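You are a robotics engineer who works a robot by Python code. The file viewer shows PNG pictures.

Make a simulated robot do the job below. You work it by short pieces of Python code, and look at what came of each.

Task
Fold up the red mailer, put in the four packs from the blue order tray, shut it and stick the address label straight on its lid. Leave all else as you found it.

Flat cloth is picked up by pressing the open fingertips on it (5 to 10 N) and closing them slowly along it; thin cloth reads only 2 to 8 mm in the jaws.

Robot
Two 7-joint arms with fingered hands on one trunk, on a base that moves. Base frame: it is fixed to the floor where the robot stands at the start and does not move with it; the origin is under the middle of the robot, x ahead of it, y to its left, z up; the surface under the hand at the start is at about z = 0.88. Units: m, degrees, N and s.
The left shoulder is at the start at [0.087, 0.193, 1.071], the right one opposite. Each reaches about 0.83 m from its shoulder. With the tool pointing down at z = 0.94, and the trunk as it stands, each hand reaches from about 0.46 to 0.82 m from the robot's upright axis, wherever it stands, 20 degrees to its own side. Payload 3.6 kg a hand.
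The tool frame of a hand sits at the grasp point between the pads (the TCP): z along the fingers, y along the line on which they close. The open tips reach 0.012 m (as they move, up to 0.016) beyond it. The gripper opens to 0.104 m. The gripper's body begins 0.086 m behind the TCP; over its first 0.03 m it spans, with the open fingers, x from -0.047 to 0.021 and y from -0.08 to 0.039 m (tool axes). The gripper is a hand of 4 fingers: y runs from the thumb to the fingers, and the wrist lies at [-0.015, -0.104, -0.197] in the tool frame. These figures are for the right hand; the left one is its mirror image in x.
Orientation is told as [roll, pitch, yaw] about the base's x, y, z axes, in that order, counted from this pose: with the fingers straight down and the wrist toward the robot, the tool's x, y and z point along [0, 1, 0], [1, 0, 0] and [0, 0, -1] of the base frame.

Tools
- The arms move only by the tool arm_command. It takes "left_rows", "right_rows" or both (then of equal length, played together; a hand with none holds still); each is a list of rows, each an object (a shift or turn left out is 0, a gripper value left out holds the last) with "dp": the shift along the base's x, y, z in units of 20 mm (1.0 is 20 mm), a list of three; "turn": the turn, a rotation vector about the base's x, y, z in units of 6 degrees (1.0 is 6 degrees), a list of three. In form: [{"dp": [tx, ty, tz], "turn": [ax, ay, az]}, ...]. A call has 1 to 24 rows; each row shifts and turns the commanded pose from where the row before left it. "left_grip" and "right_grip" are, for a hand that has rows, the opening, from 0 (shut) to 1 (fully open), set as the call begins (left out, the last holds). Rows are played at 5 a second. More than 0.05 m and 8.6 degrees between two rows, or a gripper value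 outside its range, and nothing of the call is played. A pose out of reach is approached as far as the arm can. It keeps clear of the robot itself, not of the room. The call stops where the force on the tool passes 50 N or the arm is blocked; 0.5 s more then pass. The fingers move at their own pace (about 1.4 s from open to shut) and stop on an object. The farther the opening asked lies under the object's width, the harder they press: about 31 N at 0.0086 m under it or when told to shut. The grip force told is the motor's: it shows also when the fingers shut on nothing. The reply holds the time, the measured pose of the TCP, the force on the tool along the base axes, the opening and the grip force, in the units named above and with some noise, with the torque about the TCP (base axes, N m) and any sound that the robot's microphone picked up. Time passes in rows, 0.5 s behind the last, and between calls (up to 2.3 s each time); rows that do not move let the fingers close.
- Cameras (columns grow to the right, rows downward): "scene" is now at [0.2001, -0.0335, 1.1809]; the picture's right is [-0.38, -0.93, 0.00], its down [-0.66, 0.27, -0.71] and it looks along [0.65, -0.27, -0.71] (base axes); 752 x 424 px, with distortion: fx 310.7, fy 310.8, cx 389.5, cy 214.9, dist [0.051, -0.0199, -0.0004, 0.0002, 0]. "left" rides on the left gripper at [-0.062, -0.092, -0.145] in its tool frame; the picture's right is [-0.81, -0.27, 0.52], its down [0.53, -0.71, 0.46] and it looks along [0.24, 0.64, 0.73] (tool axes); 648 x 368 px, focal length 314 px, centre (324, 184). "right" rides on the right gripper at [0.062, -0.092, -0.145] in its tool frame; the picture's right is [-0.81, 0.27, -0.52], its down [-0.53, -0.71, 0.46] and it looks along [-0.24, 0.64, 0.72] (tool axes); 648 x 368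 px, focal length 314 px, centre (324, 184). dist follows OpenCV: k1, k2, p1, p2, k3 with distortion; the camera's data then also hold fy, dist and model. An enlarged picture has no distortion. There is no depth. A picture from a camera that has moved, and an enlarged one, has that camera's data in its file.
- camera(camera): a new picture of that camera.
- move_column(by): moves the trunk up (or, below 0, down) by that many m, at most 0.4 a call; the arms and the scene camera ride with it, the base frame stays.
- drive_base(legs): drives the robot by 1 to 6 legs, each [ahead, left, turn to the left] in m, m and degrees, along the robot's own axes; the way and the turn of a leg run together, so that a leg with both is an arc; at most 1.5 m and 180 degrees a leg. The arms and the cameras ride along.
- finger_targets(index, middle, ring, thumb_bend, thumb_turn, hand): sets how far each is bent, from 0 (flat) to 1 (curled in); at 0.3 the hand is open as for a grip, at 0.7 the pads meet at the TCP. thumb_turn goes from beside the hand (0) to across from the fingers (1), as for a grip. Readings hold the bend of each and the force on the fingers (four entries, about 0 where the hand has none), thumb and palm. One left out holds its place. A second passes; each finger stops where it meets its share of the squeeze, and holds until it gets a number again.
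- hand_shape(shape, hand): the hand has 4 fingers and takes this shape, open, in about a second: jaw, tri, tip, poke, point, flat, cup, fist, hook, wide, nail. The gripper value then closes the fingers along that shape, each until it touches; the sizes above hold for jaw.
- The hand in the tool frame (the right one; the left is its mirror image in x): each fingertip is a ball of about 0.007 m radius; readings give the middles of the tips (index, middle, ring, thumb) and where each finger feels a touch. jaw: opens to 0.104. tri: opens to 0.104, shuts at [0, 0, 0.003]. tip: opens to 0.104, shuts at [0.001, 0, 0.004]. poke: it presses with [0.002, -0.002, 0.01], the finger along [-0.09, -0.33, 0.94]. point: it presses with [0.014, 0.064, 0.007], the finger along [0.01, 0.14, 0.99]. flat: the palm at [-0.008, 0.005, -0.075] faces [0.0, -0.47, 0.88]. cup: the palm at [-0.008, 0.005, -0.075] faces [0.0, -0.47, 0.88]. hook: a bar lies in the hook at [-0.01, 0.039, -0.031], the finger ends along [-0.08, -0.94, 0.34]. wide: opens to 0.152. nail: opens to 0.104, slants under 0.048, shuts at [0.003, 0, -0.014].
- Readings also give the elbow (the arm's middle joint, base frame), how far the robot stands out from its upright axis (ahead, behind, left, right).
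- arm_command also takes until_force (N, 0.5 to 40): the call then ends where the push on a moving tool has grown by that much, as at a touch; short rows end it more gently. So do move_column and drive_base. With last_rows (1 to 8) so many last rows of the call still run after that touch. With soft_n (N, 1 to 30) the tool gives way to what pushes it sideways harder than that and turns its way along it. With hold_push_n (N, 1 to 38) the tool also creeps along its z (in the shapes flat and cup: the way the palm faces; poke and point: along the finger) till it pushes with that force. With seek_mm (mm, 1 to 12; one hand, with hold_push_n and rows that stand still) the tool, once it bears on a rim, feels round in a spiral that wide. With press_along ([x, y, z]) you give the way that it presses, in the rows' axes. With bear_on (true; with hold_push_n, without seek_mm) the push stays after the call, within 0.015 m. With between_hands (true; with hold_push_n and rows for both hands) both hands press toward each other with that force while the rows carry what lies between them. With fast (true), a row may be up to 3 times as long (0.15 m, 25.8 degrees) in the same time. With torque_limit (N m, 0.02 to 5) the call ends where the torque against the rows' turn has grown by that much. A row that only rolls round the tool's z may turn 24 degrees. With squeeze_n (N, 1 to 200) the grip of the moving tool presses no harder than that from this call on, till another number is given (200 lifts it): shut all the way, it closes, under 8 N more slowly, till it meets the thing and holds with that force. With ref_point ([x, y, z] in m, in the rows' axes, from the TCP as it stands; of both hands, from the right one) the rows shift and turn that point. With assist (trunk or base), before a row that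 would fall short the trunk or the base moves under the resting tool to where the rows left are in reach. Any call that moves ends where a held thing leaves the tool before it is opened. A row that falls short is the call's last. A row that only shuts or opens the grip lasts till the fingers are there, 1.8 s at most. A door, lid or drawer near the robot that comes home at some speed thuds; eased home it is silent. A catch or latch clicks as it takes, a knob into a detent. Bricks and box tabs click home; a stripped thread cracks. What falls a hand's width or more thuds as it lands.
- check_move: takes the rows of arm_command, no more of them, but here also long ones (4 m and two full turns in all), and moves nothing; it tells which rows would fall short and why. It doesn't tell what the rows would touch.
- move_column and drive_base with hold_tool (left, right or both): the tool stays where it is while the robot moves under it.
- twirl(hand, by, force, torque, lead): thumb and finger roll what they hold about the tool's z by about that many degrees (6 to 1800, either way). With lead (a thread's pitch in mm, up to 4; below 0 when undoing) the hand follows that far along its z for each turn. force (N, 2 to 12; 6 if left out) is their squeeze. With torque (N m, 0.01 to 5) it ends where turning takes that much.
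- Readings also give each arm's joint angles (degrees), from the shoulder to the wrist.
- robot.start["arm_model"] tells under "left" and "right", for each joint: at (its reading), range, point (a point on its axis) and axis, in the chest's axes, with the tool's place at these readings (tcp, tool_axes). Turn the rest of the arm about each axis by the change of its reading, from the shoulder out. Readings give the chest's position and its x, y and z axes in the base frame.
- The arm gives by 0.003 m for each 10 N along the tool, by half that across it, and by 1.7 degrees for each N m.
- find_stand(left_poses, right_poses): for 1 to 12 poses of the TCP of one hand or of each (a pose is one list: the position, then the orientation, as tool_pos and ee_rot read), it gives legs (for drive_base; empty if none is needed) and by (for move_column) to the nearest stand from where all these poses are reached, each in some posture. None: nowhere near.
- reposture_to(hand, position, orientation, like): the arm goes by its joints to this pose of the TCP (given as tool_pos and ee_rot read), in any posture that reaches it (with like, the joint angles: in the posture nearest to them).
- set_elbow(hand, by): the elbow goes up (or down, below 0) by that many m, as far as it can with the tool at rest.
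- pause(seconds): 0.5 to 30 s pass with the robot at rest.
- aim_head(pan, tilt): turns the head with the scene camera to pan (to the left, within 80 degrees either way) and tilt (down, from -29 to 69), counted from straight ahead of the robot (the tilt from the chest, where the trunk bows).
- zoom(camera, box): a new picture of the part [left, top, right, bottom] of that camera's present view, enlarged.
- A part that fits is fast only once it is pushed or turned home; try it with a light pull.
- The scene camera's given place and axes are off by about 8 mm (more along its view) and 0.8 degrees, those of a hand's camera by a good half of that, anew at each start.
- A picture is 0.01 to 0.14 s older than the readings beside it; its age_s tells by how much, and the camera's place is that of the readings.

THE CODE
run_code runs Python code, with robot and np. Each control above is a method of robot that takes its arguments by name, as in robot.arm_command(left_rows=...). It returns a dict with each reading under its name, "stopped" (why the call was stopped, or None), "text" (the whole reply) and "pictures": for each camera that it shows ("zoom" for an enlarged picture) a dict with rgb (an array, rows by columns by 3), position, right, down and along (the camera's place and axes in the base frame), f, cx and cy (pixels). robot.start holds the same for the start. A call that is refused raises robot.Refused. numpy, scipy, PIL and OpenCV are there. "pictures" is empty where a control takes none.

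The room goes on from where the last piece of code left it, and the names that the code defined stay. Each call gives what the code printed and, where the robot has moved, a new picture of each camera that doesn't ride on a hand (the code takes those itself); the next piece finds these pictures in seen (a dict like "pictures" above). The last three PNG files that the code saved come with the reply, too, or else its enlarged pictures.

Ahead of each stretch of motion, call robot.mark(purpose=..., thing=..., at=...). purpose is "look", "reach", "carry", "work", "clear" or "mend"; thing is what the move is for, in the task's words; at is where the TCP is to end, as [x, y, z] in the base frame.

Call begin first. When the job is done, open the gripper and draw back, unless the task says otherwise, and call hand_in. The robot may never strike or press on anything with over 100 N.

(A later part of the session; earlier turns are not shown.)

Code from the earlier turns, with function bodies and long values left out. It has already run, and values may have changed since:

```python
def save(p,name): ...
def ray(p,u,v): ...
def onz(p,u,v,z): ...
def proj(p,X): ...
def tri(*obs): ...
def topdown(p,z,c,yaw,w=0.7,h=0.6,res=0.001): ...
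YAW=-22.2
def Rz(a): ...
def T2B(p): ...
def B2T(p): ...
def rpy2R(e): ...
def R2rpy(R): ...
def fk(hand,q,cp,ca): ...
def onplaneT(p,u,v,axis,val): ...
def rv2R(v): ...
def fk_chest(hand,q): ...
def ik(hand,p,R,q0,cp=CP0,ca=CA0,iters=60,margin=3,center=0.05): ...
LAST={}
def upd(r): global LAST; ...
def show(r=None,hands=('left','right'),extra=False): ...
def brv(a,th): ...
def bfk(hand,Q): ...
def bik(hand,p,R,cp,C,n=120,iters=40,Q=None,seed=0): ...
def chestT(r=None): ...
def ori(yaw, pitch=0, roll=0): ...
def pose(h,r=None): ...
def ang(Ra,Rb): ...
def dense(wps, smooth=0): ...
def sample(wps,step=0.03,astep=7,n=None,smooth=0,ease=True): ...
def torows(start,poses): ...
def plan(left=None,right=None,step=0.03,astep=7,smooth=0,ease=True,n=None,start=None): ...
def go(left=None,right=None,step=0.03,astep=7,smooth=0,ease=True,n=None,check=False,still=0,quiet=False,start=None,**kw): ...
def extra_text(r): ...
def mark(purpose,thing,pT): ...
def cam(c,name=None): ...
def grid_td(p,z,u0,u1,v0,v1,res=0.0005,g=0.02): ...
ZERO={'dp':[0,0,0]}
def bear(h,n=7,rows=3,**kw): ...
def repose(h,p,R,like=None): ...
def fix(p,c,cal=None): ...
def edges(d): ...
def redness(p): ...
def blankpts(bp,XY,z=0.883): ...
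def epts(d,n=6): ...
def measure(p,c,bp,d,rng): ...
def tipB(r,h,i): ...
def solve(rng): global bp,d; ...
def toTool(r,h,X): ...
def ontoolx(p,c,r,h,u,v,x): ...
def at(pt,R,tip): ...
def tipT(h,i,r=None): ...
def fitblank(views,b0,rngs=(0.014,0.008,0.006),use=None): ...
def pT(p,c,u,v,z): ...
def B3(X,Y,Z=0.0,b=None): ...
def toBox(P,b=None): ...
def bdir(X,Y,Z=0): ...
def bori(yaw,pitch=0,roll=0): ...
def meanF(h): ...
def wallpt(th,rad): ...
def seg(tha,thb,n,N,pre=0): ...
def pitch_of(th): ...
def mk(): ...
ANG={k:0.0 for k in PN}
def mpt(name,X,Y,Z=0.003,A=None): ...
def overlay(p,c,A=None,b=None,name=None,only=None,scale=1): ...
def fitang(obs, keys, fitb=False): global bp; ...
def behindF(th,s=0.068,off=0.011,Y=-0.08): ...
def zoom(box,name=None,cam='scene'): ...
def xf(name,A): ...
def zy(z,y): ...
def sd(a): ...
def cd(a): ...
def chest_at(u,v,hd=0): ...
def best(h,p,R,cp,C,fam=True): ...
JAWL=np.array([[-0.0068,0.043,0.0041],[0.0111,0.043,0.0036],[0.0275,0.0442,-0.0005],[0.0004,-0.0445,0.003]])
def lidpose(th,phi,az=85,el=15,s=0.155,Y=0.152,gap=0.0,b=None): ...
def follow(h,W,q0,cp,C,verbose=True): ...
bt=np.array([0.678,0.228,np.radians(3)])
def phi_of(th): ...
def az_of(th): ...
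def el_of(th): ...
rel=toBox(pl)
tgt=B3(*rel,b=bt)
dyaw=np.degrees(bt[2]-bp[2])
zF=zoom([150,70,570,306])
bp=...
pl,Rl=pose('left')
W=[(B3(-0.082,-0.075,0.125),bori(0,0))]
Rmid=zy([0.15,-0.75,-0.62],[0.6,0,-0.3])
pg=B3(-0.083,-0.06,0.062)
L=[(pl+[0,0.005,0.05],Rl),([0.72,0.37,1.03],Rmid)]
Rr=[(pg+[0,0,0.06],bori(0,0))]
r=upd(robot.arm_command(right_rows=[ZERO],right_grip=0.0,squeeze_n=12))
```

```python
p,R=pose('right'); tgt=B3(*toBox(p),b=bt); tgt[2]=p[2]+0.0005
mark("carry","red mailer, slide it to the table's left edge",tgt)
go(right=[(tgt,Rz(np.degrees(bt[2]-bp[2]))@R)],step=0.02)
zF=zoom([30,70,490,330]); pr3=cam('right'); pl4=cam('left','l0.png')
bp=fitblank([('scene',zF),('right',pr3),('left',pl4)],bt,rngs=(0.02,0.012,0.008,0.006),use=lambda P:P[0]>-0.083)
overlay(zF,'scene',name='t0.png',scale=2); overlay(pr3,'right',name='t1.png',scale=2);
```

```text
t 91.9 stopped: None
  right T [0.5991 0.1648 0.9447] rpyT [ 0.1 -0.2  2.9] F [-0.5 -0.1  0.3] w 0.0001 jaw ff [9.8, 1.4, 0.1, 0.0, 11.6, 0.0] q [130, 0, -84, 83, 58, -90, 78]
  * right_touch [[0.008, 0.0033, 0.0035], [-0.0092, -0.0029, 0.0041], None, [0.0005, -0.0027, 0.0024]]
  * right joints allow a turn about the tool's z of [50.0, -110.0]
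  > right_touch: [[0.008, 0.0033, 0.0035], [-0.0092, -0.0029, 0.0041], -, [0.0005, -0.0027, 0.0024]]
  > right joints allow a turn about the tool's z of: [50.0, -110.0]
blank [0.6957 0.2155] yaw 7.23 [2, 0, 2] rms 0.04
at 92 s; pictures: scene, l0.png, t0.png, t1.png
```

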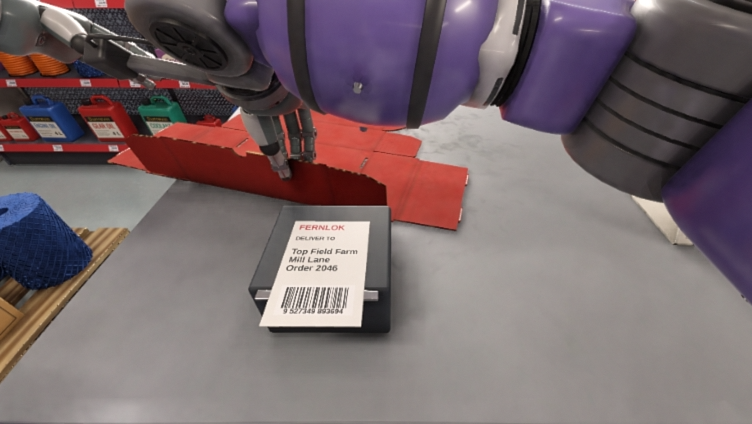

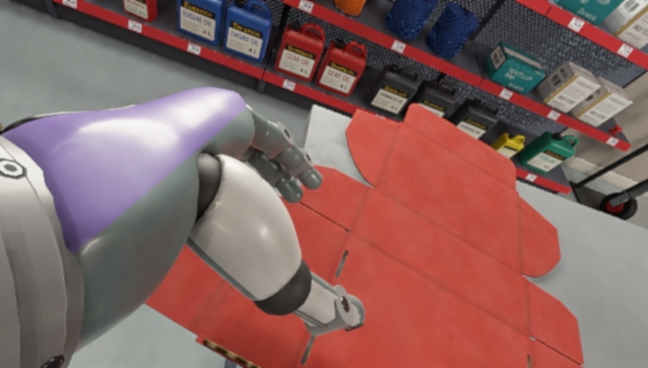

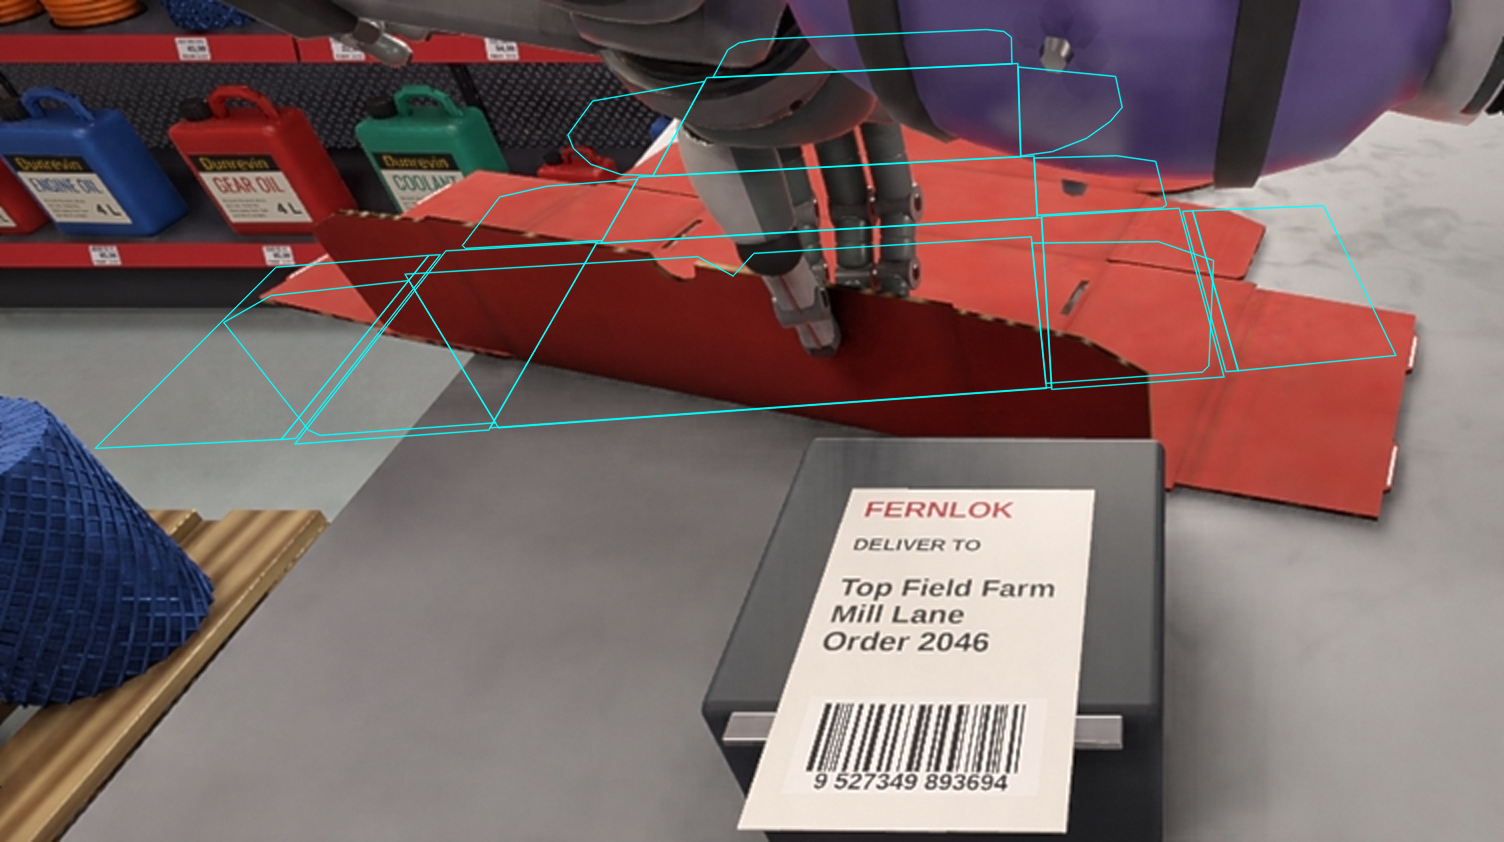

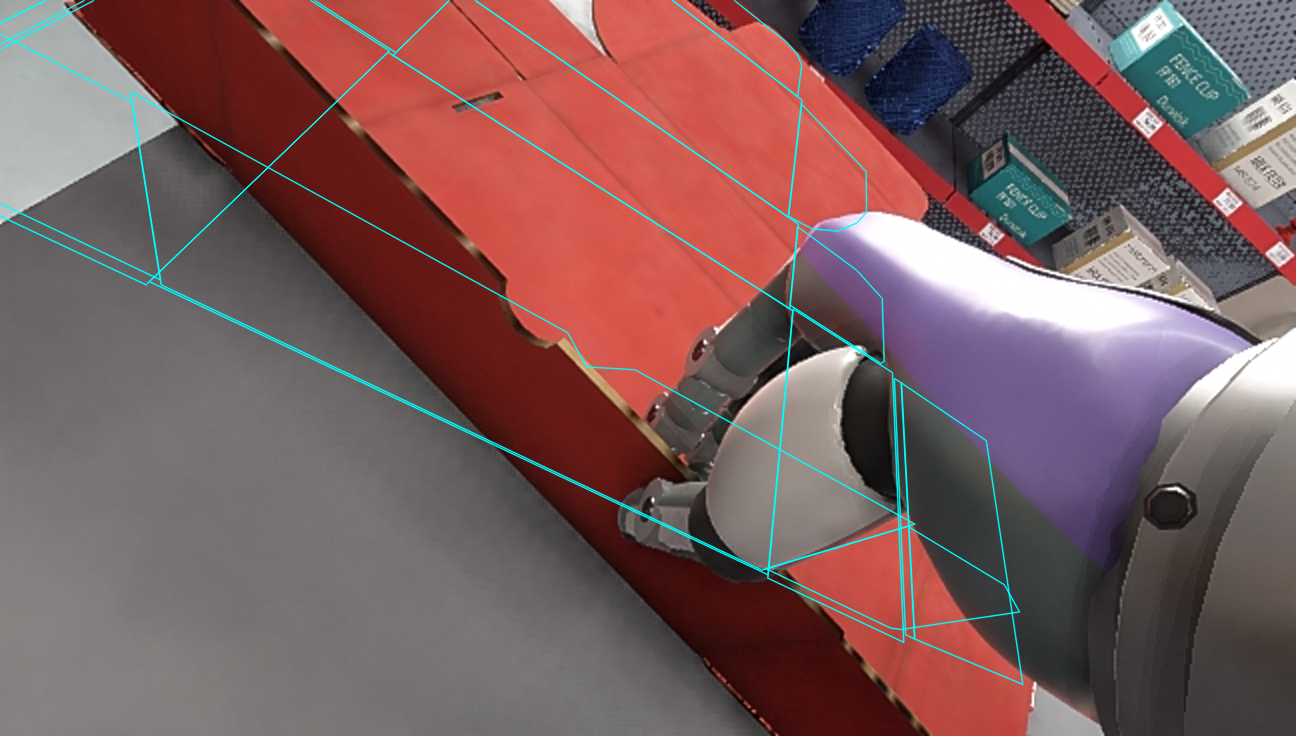

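```python
def refit(b0=None,views=None,rngs=(0.02,0.012,0.008,0.006),use=lambda P:P[0]>-0.083):
    global bp
    views=views or [('scene',cam('scene')),('right',cam('right')),('left',cam('left'))]
    bp=fitblank(views,bp if b0 is None else b0,rngs,use); return views
bp=np.array([0.70,0.19,np.radians(-18)])
fitang([(zF,'scene','iR',-.0758,-.2927,.003,690,258),(zF,'scene','iR',.0758,-.2927,.003,708,158),(zF,'scene','iL',-.0758,.2927,.003,129,149)],[],fitb=True)
V=refit()
mark("mend","red mailer, swing it back square",pose('right')[0])
p,R=pose('right')
go(right=[(p,Rz(14)@R)],astep=3,right_grip=0.0,squeeze_n=30,still=1); show(extra=True,hands=['right'])
zF=zoom([30,70,490,330],'z0.png')
```

```text
blank [0.6972 0.2013] -15.51
{} res [-0.2  0.2  0.2 -0.5 -0.   0. ]
blank [0.6982 0.202 ] yaw -15.67 [47, 8, 32] rms 0.75
t 93.4 stopped: None
  right T [0.5981 0.1643 0.9437] rpyT [ 0.1 -0.2 17.1] F [-0.5 -0.4  0.6] w 0.0001 jaw ff [21.0, 6.7, 0.6, 0.0, 28.2, 0.0] q [128, 4, -82, 86, 60, -82, 65]
  * right_touch [[0.0071, 0.0038, 0.0037], [-0.0095, -0.0016, 0.0037], [-0.0235, -0.0081, -0.0024], [0.0004, -0.002, 0.0017]]
  * right joints allow a turn about the tool's z of [60.0, -100.0]
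  > right_touch: [[0.0071, 0.0038, 0.0037], [-0.0095, -0.0016, 0.0037], [-0.0235, -0.0081, -0.0024], [0.0004, -0.002, 0.0017]]
  > right joints allow a turn about the tool's z of: [60.0, -100.0]
t 93.4 stopped: None
  right T [0.5981 0.1643 0.9437] rpyT [ 0.1 -0.2 17.1] F [-0.5 -0.4  0.6] w 0.0001 jaw ff [21.0, 6.7, 0.6, 0.0, 28.2, 0.0] q [128, 4, -82, 86, 60, -82, 65]
    bend [0.7, 0.71, 0.73, 0.7, 1.0] tips [[0.0062, 0.0065, 0.0043], [-0.0106, 0.0019, 0.0043], [-0.0256, -0.0027, -0.0017], [0.002, -0.0051, 0.0022]]
  * right_touch [[0.0071, 0.0038, 0.0037], [-0.0095, -0.0016, 0.0037], [-0.0235, -0.0081, -0.0024], [0.0004, -0.002, 0.0017]]
  * right joints allow a turn about the tool's z of [60.0, -100.0]
at 93 s; pictures: scene, z0.png
```

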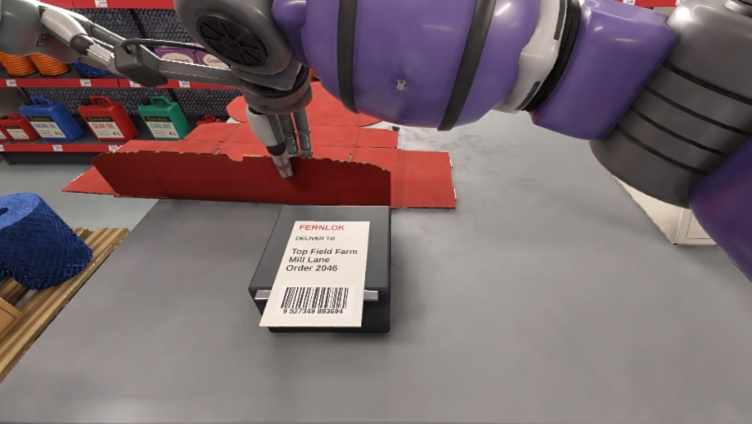

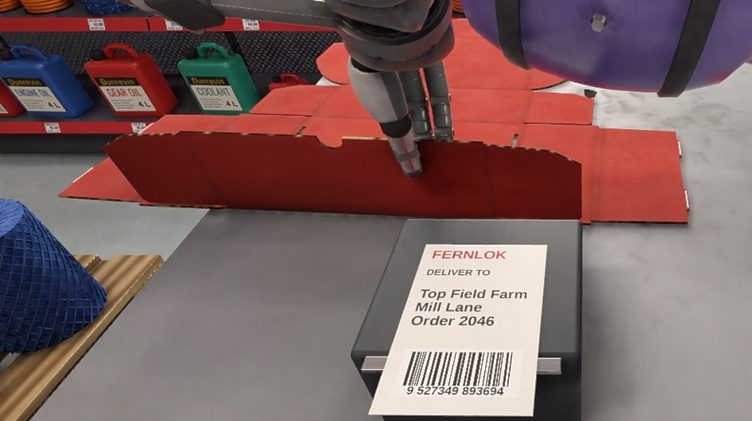

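```python
V=refit([0.686,0.222,np.radians(-3)])
p,R=pose('right'); dy=3.5-np.degrees(bp[2]); tgt=B3(*toBox(p),b=bt); tgt[2]=p[2]; print(dy,tgt-p)
go(right=[(tgt,Rz(dy)@R)],astep=3,quiet=True)
p,R=pose('right')
mark("clear","red mailer front wall",p+[0,0,0.06])
r=upd(robot.arm_command(right_rows=[ZERO]*2,right_grip=0.45,squeeze_n=200))
go(right=[(p+[0,0,0.06],R)],step=0.02)
V=refit(bt); overlay(V[0][1],'scene',name='t0.png',scale=2); overlay(V[2][1],'left',name='t1.png',scale=2);
```

```text
blank [0.6833 0.2229] yaw -3.35 [50, 1, 38] rms 0.62
6.8501829971992265 [ 0.00174213 -0.00400488  0.        ]
t 97.8 stopped: None
  right T [0.5982 0.1595 1.0038] rpyT [ 0.1 -0.3 23.6] F [ 0.6  0.1 -0.2] w 0.0463 jaw ff [0.0, 0.0, 0.0, 0.0, 0.0, 0.1] q [133, 6, -78, 84, 67, -82, 55]
  * right joints allow a turn about the tool's z of [70.0, -90.0]
  > right joints allow a turn about the tool's z of: [70.0, -90.0]
blank [0.6784 0.2269] yaw 2.2 [54, 30, 32] rms 1.25
at 98 s; pictures: scene, t0.png, t1.png
```

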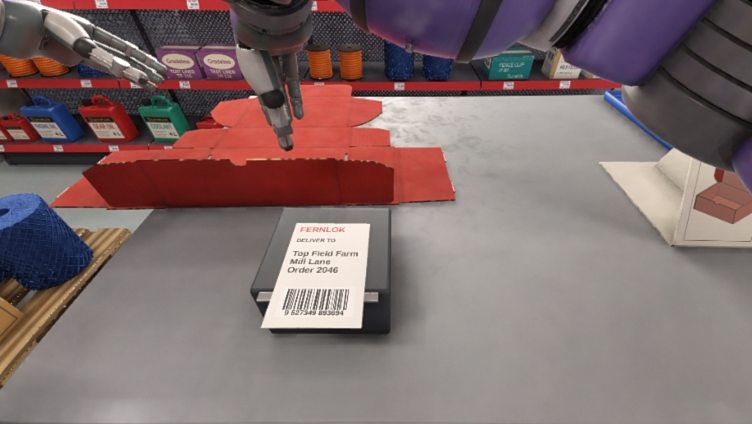

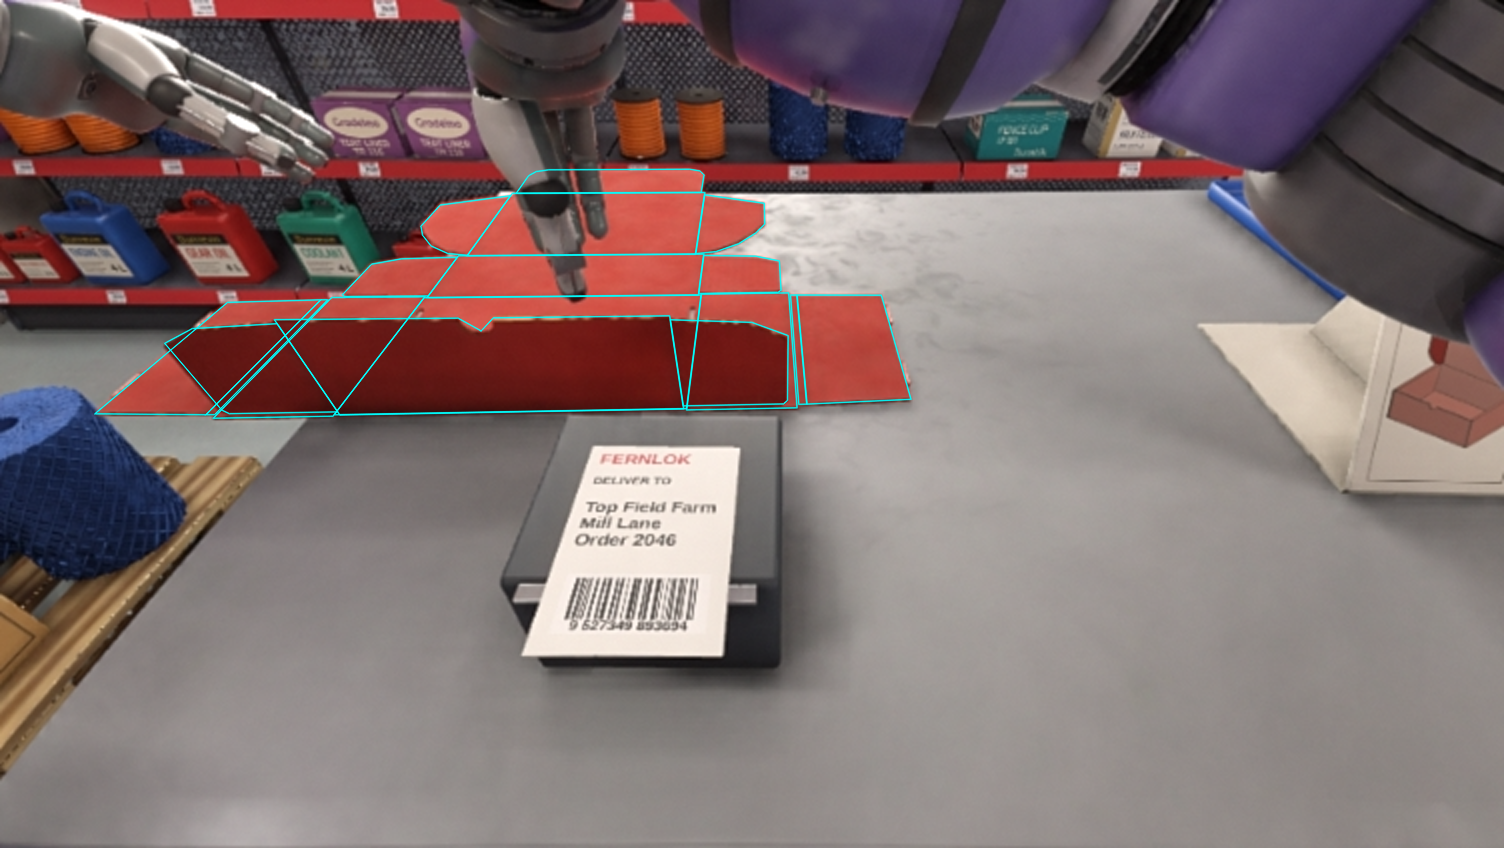

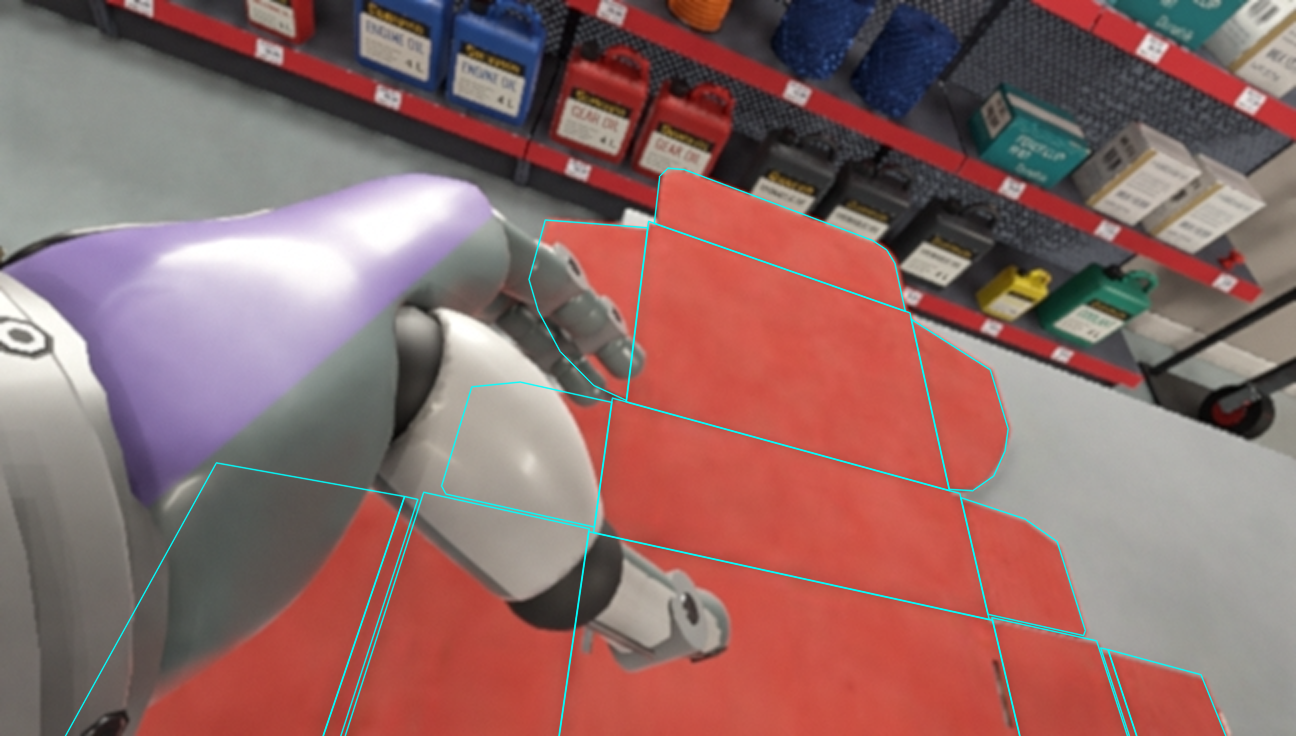

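```python
def baseT(r=None):
    x,y,h=(r or LAST)['robot x, y, heading']; return B2T([x,y,0])[:2], h-YAW
b,h=baseT(); print(b,h)
mark("reach","red mailer lid flap, to lift the back wall",[0.83,0.5,1.02])
r=upd(robot.drive_base(legs=[[0.145-b[0],0.15-b[1],0]])); show(); print(baseT()); extra_text(r)
V=refit(); overlay(V[0][1],'scene',name='t0.png',scale=2); overlay(V[2][1],'left',name='t1.png',scale=2);
```

```text
[0.03678596 0.02419262] 0.09999999999999787
t 99.9 stopped: None
  left T [0.8253 0.5029 1.0227] rpyT [-50.7  12.2  20.5] F [-1.   0.1  0.9] w 0.0731 jaw ff [0.0, 0.0, 0.1, 0.0, 0.1, 0.0] q [110, 52, -42, 59, 90, -72, 41]
  right T [0.7054 0.2879 1.0041] rpyT [ 0.1 -0.3 23.8] F [ 0.2  0.2 -0.4] w 0.0463 jaw ff [0.0, 0.1, 0.0, 0.0, 0.1, 0.0] q [133, 6, -78, 84, 67, -82, 55]
(array([0.14478369, 0.15575091]), 0.1999999999999993)
blank [0.6776 0.2274] yaw 2.23 [87, 29, 38] rms 0.68
at 100 s; pictures: scene, t0.png, t1.png
```

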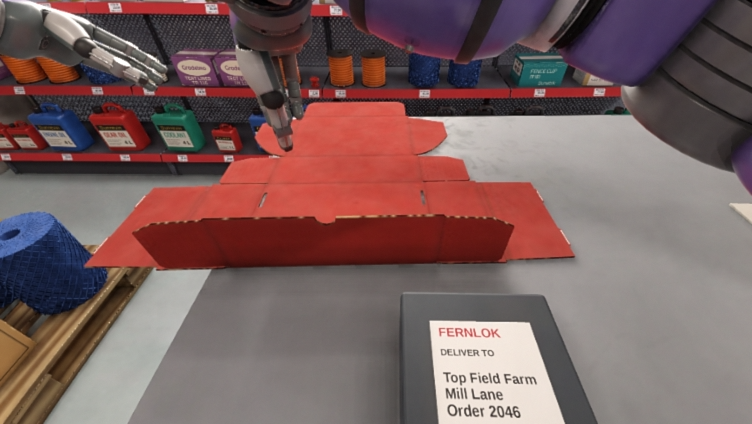

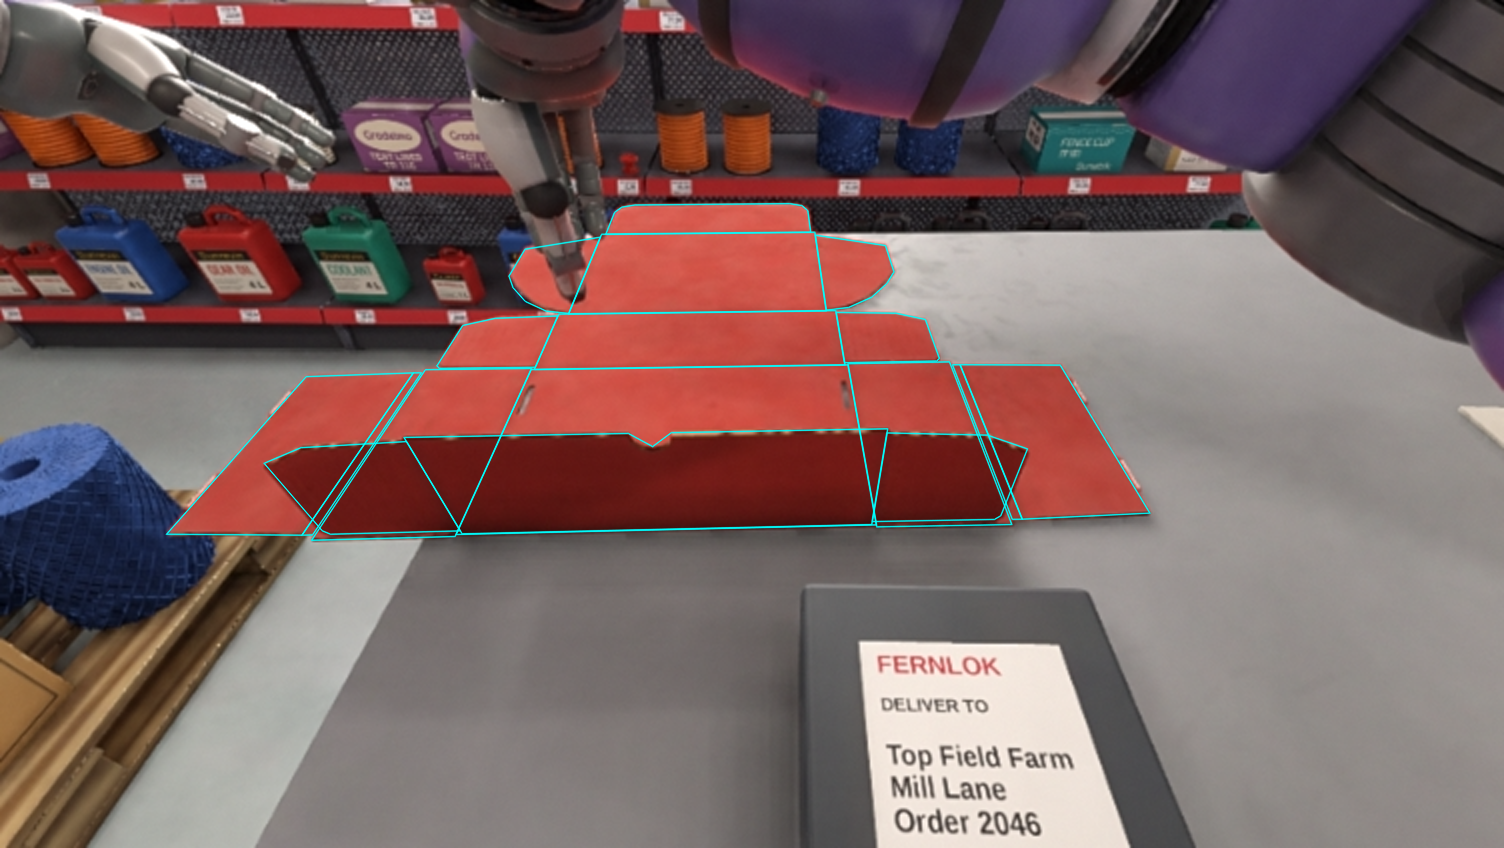

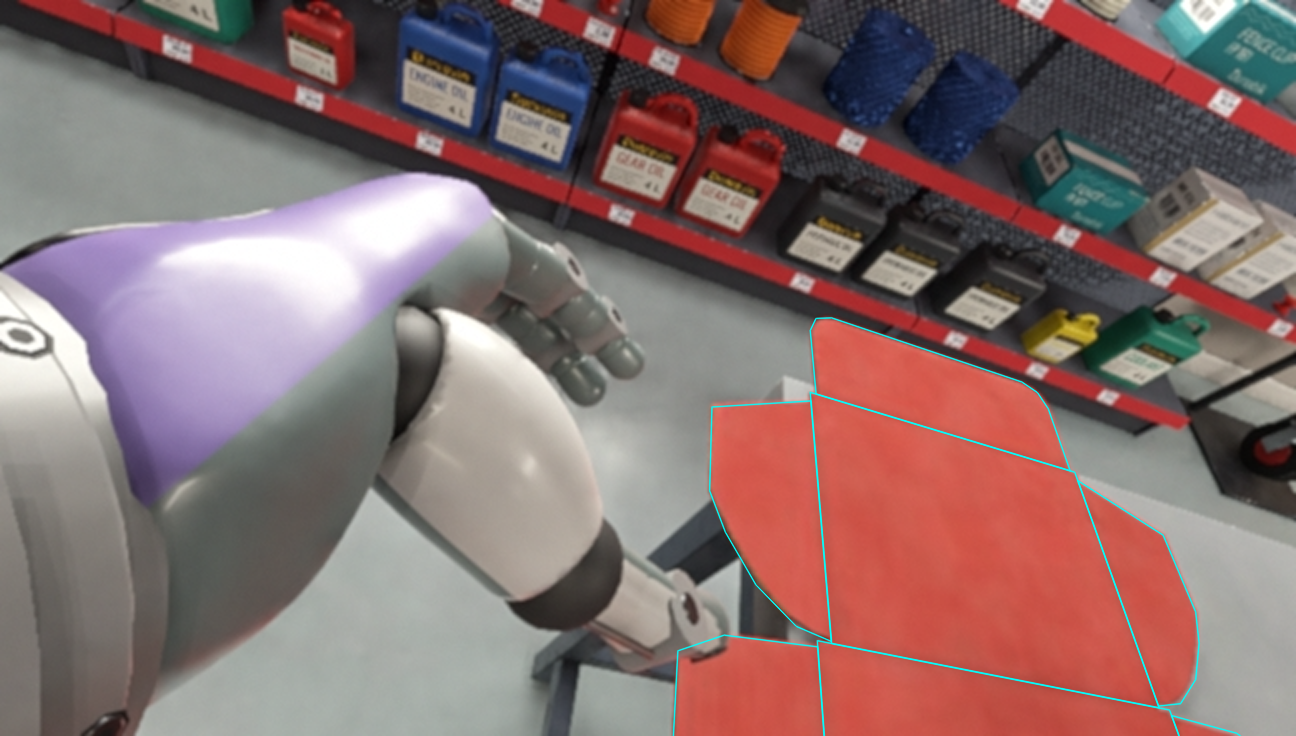

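```python
pl4=V[2][1]
for uv in [(392,189),(394,315),(393,321)]: print(pT(pl4,'left',*uv,0.88).round(4),toBox(pT(pl4,'left',*uv,0.88)).round(4))
def LP(th,**k): return lidpose(th,phi_of(th),az_of(th),el_of(th),**k)
p,R=LP(0,Y=0.154,gap=0.005); print([ (p+R@t).round(4) for t in JAWL])
Rh=bori(70,0); ph=B3(-0.018,0.02,0.0145)
L=[(LP(0,Y=0.235,gap=0.005)[0]+[0,0,0.03],LP(0)[1]),LP(0,Y=0.215,gap=0.005)]
Rr=[(ph+[0,0,0.09],bori(60,0)),(ph+[0,0,0.008],Rh)]
mark("reach","red mailer floor panel and lid flap",L[-1][0])
go(left=L,right=Rr,smooth=0.02,check=True)
go(left=L,right=Rr,smooth=0.02,step=0.022,astep=6,right_grip=0.7,left_grip=0.7)
go(right=[(ph-[0,0,0.01],Rh)],step=0.003,ease=False,until_force=4,quiet=True)
bear('right',22,rows=5)
pl4=cam('left'); overlay(pl4,'left',name='t1.png',scale=2);
```

```text
[1.0015 0.3717 0.88  ] [ 0.3293  0.1315 -0.    ]
[0.8381 0.3714 0.88  ] [ 0.166   0.1377 -0.    ]
[0.8319 0.3727 0.88  ] [ 0.1599  0.1392 -0.    ]
[array([0.9242, 0.392 , 0.868 ]), array([0.9079, 0.3905, 0.8606]), array([0.8926, 0.3929, 0.8537]), array([0.8854, 0.3631, 0.9413])]
10 rows: left hand would fall short: row 7, 8 (row 7: the arm is stretched; short by 0.016 m and 7.0 degrees; the last pose is in reach with the trunk moved by -0.15 m; with assist the robot looks for a place from which the rows are in reach)
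left fingertips at the last pose, as now bent (base frame): [[1.025, 0.072, 0.867], [1.009, 0.076, 0.861], [0.996, 0.084, 0.855], [0.979, 0.06, 0.942]]
right fingertips at the last pose, as now bent (base frame): [[0.717, 0.008, 0.899], [0.73, -0.003, 0.899], [0.743, -0.013, 0.903], [0.682, -0.044, 0.9]]
t 101.8 stopped: None
  left T [0.8748 0.4742 0.9593] rpyT [-58.1  45.5  34.6] F [0.  0.4 0.6] w 0.0731 jaw ff [0.0, 0.0, 0.1, 0.0, 0.0, 0.0] q [123, 29, -42, 9, 83, -80, 50]
  right T [0.6557 0.25   0.9704] rpyT [-0.2 -0.3 63.8] F [-1.5  0.4 -0.9] w 0.0735 jaw ff [0.1, 0.0, 0.0, 0.0, 0.1, 0.0] q [123, 19, -72, 96, 82, -71, 14]
  * left hand out of reach, approached as far as the arm can row 8 (row 8: the arm is stretched; short by 0.012 m and 5.0 degrees)
  * left joints allow a turn about the tool's z of [0.0, 0.0]
  * right joints allow a turn about the tool's z of [150.0, -90.0]
  > left hand out of reach, approached as far as the arm can: row 8 (row 8: the arm is stretched; short by 0.012 m and 5.0 degrees)
  > left joints allow a turn about the tool's z of: [0.0, 0.0]
  > right joints allow a turn about the tool's z of: [150.0, -90.0]
t 109.8 stopped: None
  right T [0.6616 0.2473 0.8938] rpyT [-0.1 -0.4 71.3] F [ 0.7  0.1 21.4] w 0.0716 jaw ff [0.0, 9.5, 0.0, 0.1, 11.7, 0.1] q [114, 20, -74, 95, 80, -65, 1]
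    bend [0.42, 0.43, 0.42, 0.42, 0.99] tips [[0.0067, 0.0436, 0.0046], [-0.0108, 0.0429, 0.003], [-0.0275, 0.0439, 0.0005], [0.0, -0.0463, 0.0027]]
  * left_mean force [0.17, -0.21, -0.18]
  * right_mean force [0.25, -0.56, 17.31]
  * right_still pressing with 22
  * right_touch [None, [-0.0092, 0.0428, 0.0108], None, [0.0039, -0.0506, 0.0109]]
  * right joints allow a turn about the tool's z of [160.0, -90.0]
at 110 s; pictures: scene, t1.png
```

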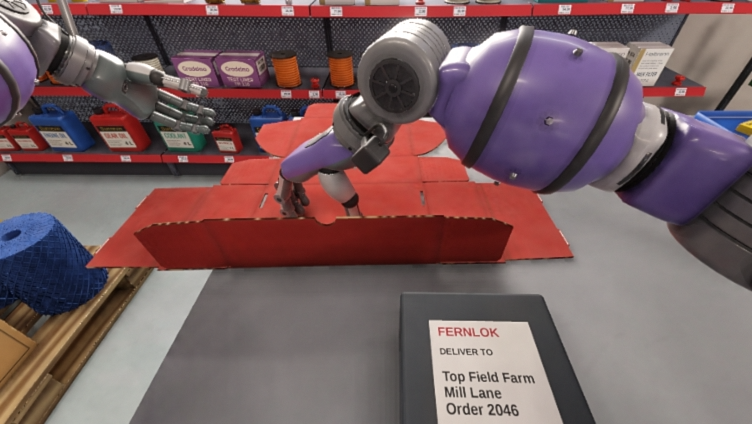

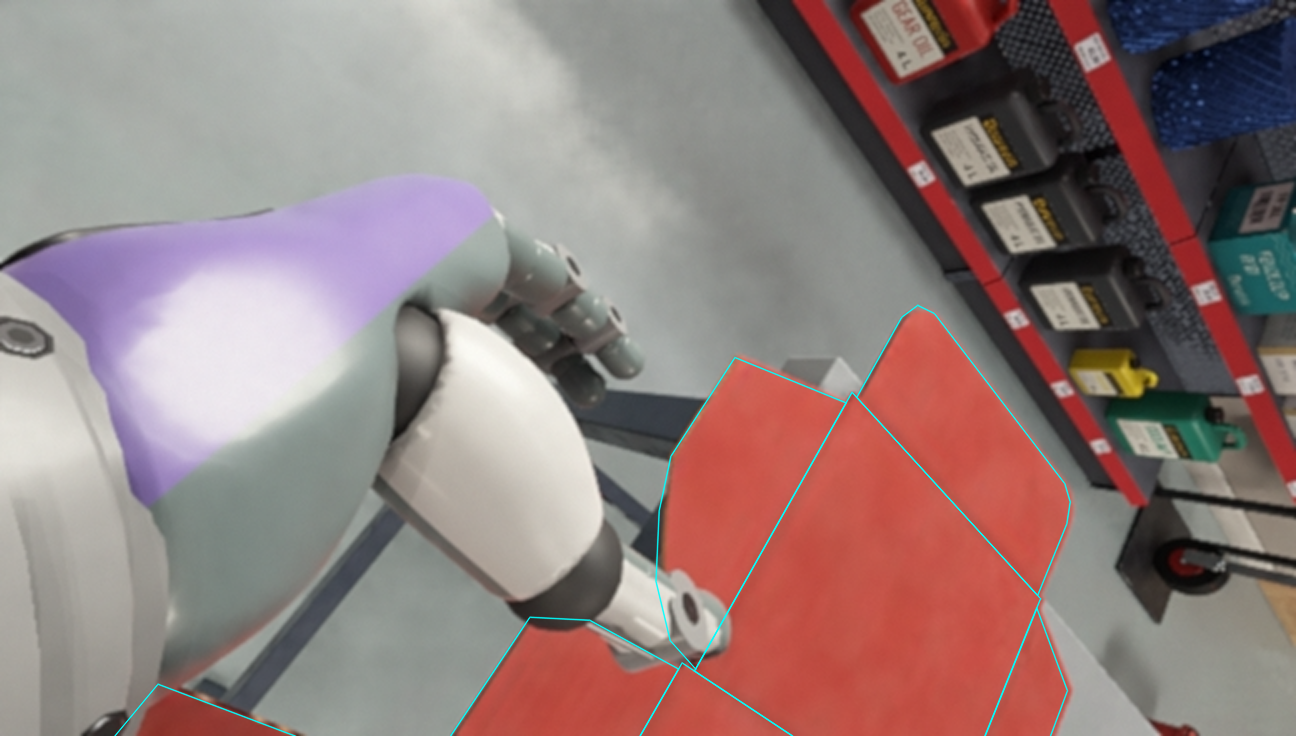

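```python
_go=go
def go(*a,force=False,**k):
    if not k.get('check') and not force:
        pk={x:k[x] for x in ('left','right','step','astep','smooth','ease','n','start') if x in k}
        rows=plan(*a,**pk); t=robot.check_move(**{x:v[:24] for x,v in rows.items()})['text']
        if not t.startswith('every row is in reach'): raise RuntimeError(t)
    return _go(*a,**k)
def az_of(th): return np.interp(th,[0,90,142],[74,90,100])
def phi_of(th): return np.interp(th,[0,90,142],[30,65,85])
L=[lidpose(0,32,64,15,s=0.15,Y=0.212,gap=0.012),lidpose(0,32,66,15,s=0.15,Y=0.2,gap=0.006),LP(0,s=0.152,Y=0.15,gap=0.005)]
print([(L[-1][0]+L[-1][1]@t).round(4) for t in JAWL])
mark("reach","red mailer lid flap",L[-1][0])
go(left=L,step=0.016,astep=5)
pl4=cam('left'); overlay(pl4,'left',name='t1.png',scale=2);
```

```text
[array([0.9206, 0.3885, 0.868 ]), array([0.9051, 0.3864, 0.8592]), array([0.8903, 0.3883, 0.8511]), array([0.8774, 0.3559, 0.9372])]
t 112.9 stopped: None
  left T [0.8943 0.375  0.8989] rpyT [-62.8  55.8  41.4] F [-0.7  0.5  0.5] w 0.0753 jaw ff [0.6, 0.0, 0.1, 0.0, 0.0, 0.0] q [103, 32, -43, 44, 84, -68, 87]
  * left_touch [[-0.0111, 0.0379, -0.0354], None, None, None]
  * right_still pressing with 22
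  * right_touch [[0.0086, 0.0456, 0.0105], [-0.0087, 0.0432, 0.0104], None, [0.0021, -0.0508, 0.011]]
  * left joints allow a turn about the tool's z of [90.0, -10.0]
  > left_touch: [[-0.0111, 0.0379, -0.0354], -, -, -]
  > right_still pressing with: 22
  > right_touch: [[0.0086, 0.0456, 0.0105], [-0.0087, 0.0432, 0.0104], -, [0.0021, -0.0508, 0.011]]
  > left joints allow a turn about the tool's z of: [90.0, -10.0]
at 113 s; pictures: scene, t1.png
```

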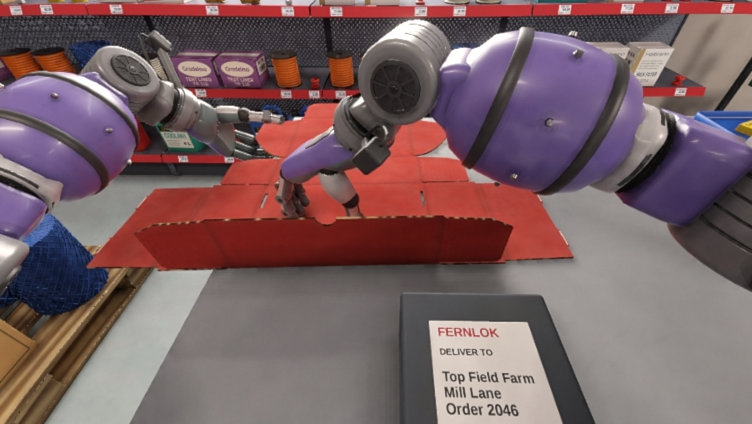

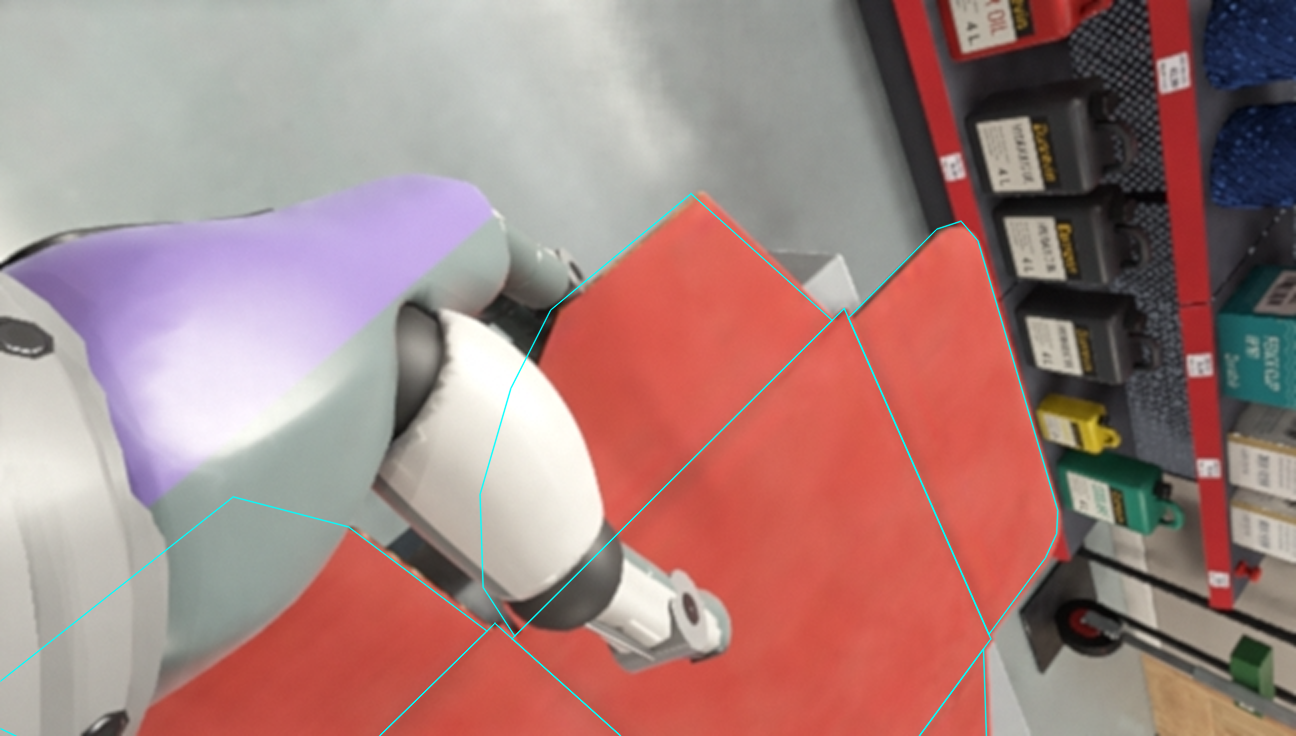

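```python
def LP(th,**k):
    k.setdefault('s',0.152); k.setdefault('Y',np.interp(th,[0,15,40],[0.15,0.15,0.142]))
    return lidpose(th,phi_of(th),az_of(th),el_of(th),**k)
W=[LP(t) for t in np.arange(4,61,4)]
mark("work","red mailer back wall, fold it up",W[-1][0])
go(left=W,step=0.016,still=2); print(meanF('left'))
pl4=cam('left'); ANG['B']=58; overlay(pl4,'left',name='t1.png',scale=2); pS=cam('scene'); overlay(pS,'scene',name='t0.png',scale=2);
```

```text
t 116.2 stopped: None
  left T [0.8123 0.3651 1.0424] rpyT [-71.6  33.8  18. ] F [ 2.3  0.9 -1.3] w 0.074 jaw ff [1.3, 0.3, 0.6, 0.0, 0.0, 0.0] q [100, 47, -36, 77, 92, -70, 80]
  * left_mean force [2.17, 0.81, -0.85]
  * left_touch [[-0.0063, 0.0366, 0.0063], [0.0106, 0.0374, 0.004], [0.0274, 0.0389, 0.0013], None]
  * right_mean force [-0.38, -0.53, 20.66]
  * right_still pressing with 22
  * right_touch [[0.0093, 0.0455, 0.0119], [-0.0094, 0.0426, 0.0116], None, [0.004, -0.0509, 0.0107]]
  * left joints allow a turn about the tool's z of [110.0, -60.0]
  > left_mean force: [2.17, 0.81, -0.85]
  > left_touch: [[-0.0063, 0.0366, 0.0063], [0.0106, 0.0374, 0.004], [0.0274, 0.0389, 0.0013], -]
  > right_mean force: [-0.38, -0.53, 20.66]
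  > right_still pressing with: 22
  > right_touch: [[0.0093, 0.0455, 0.0119], [-0.0094, 0.0426, 0.0116], -, [0.004, -0.0509, 0.0107]]
  > left joints allow a turn about the tool's z of: [110.0, -60.0]
[ 1.70308813  1.56986968 -0.85      ]
at 116 s; pictures: scene, t1.png, t0.png
```

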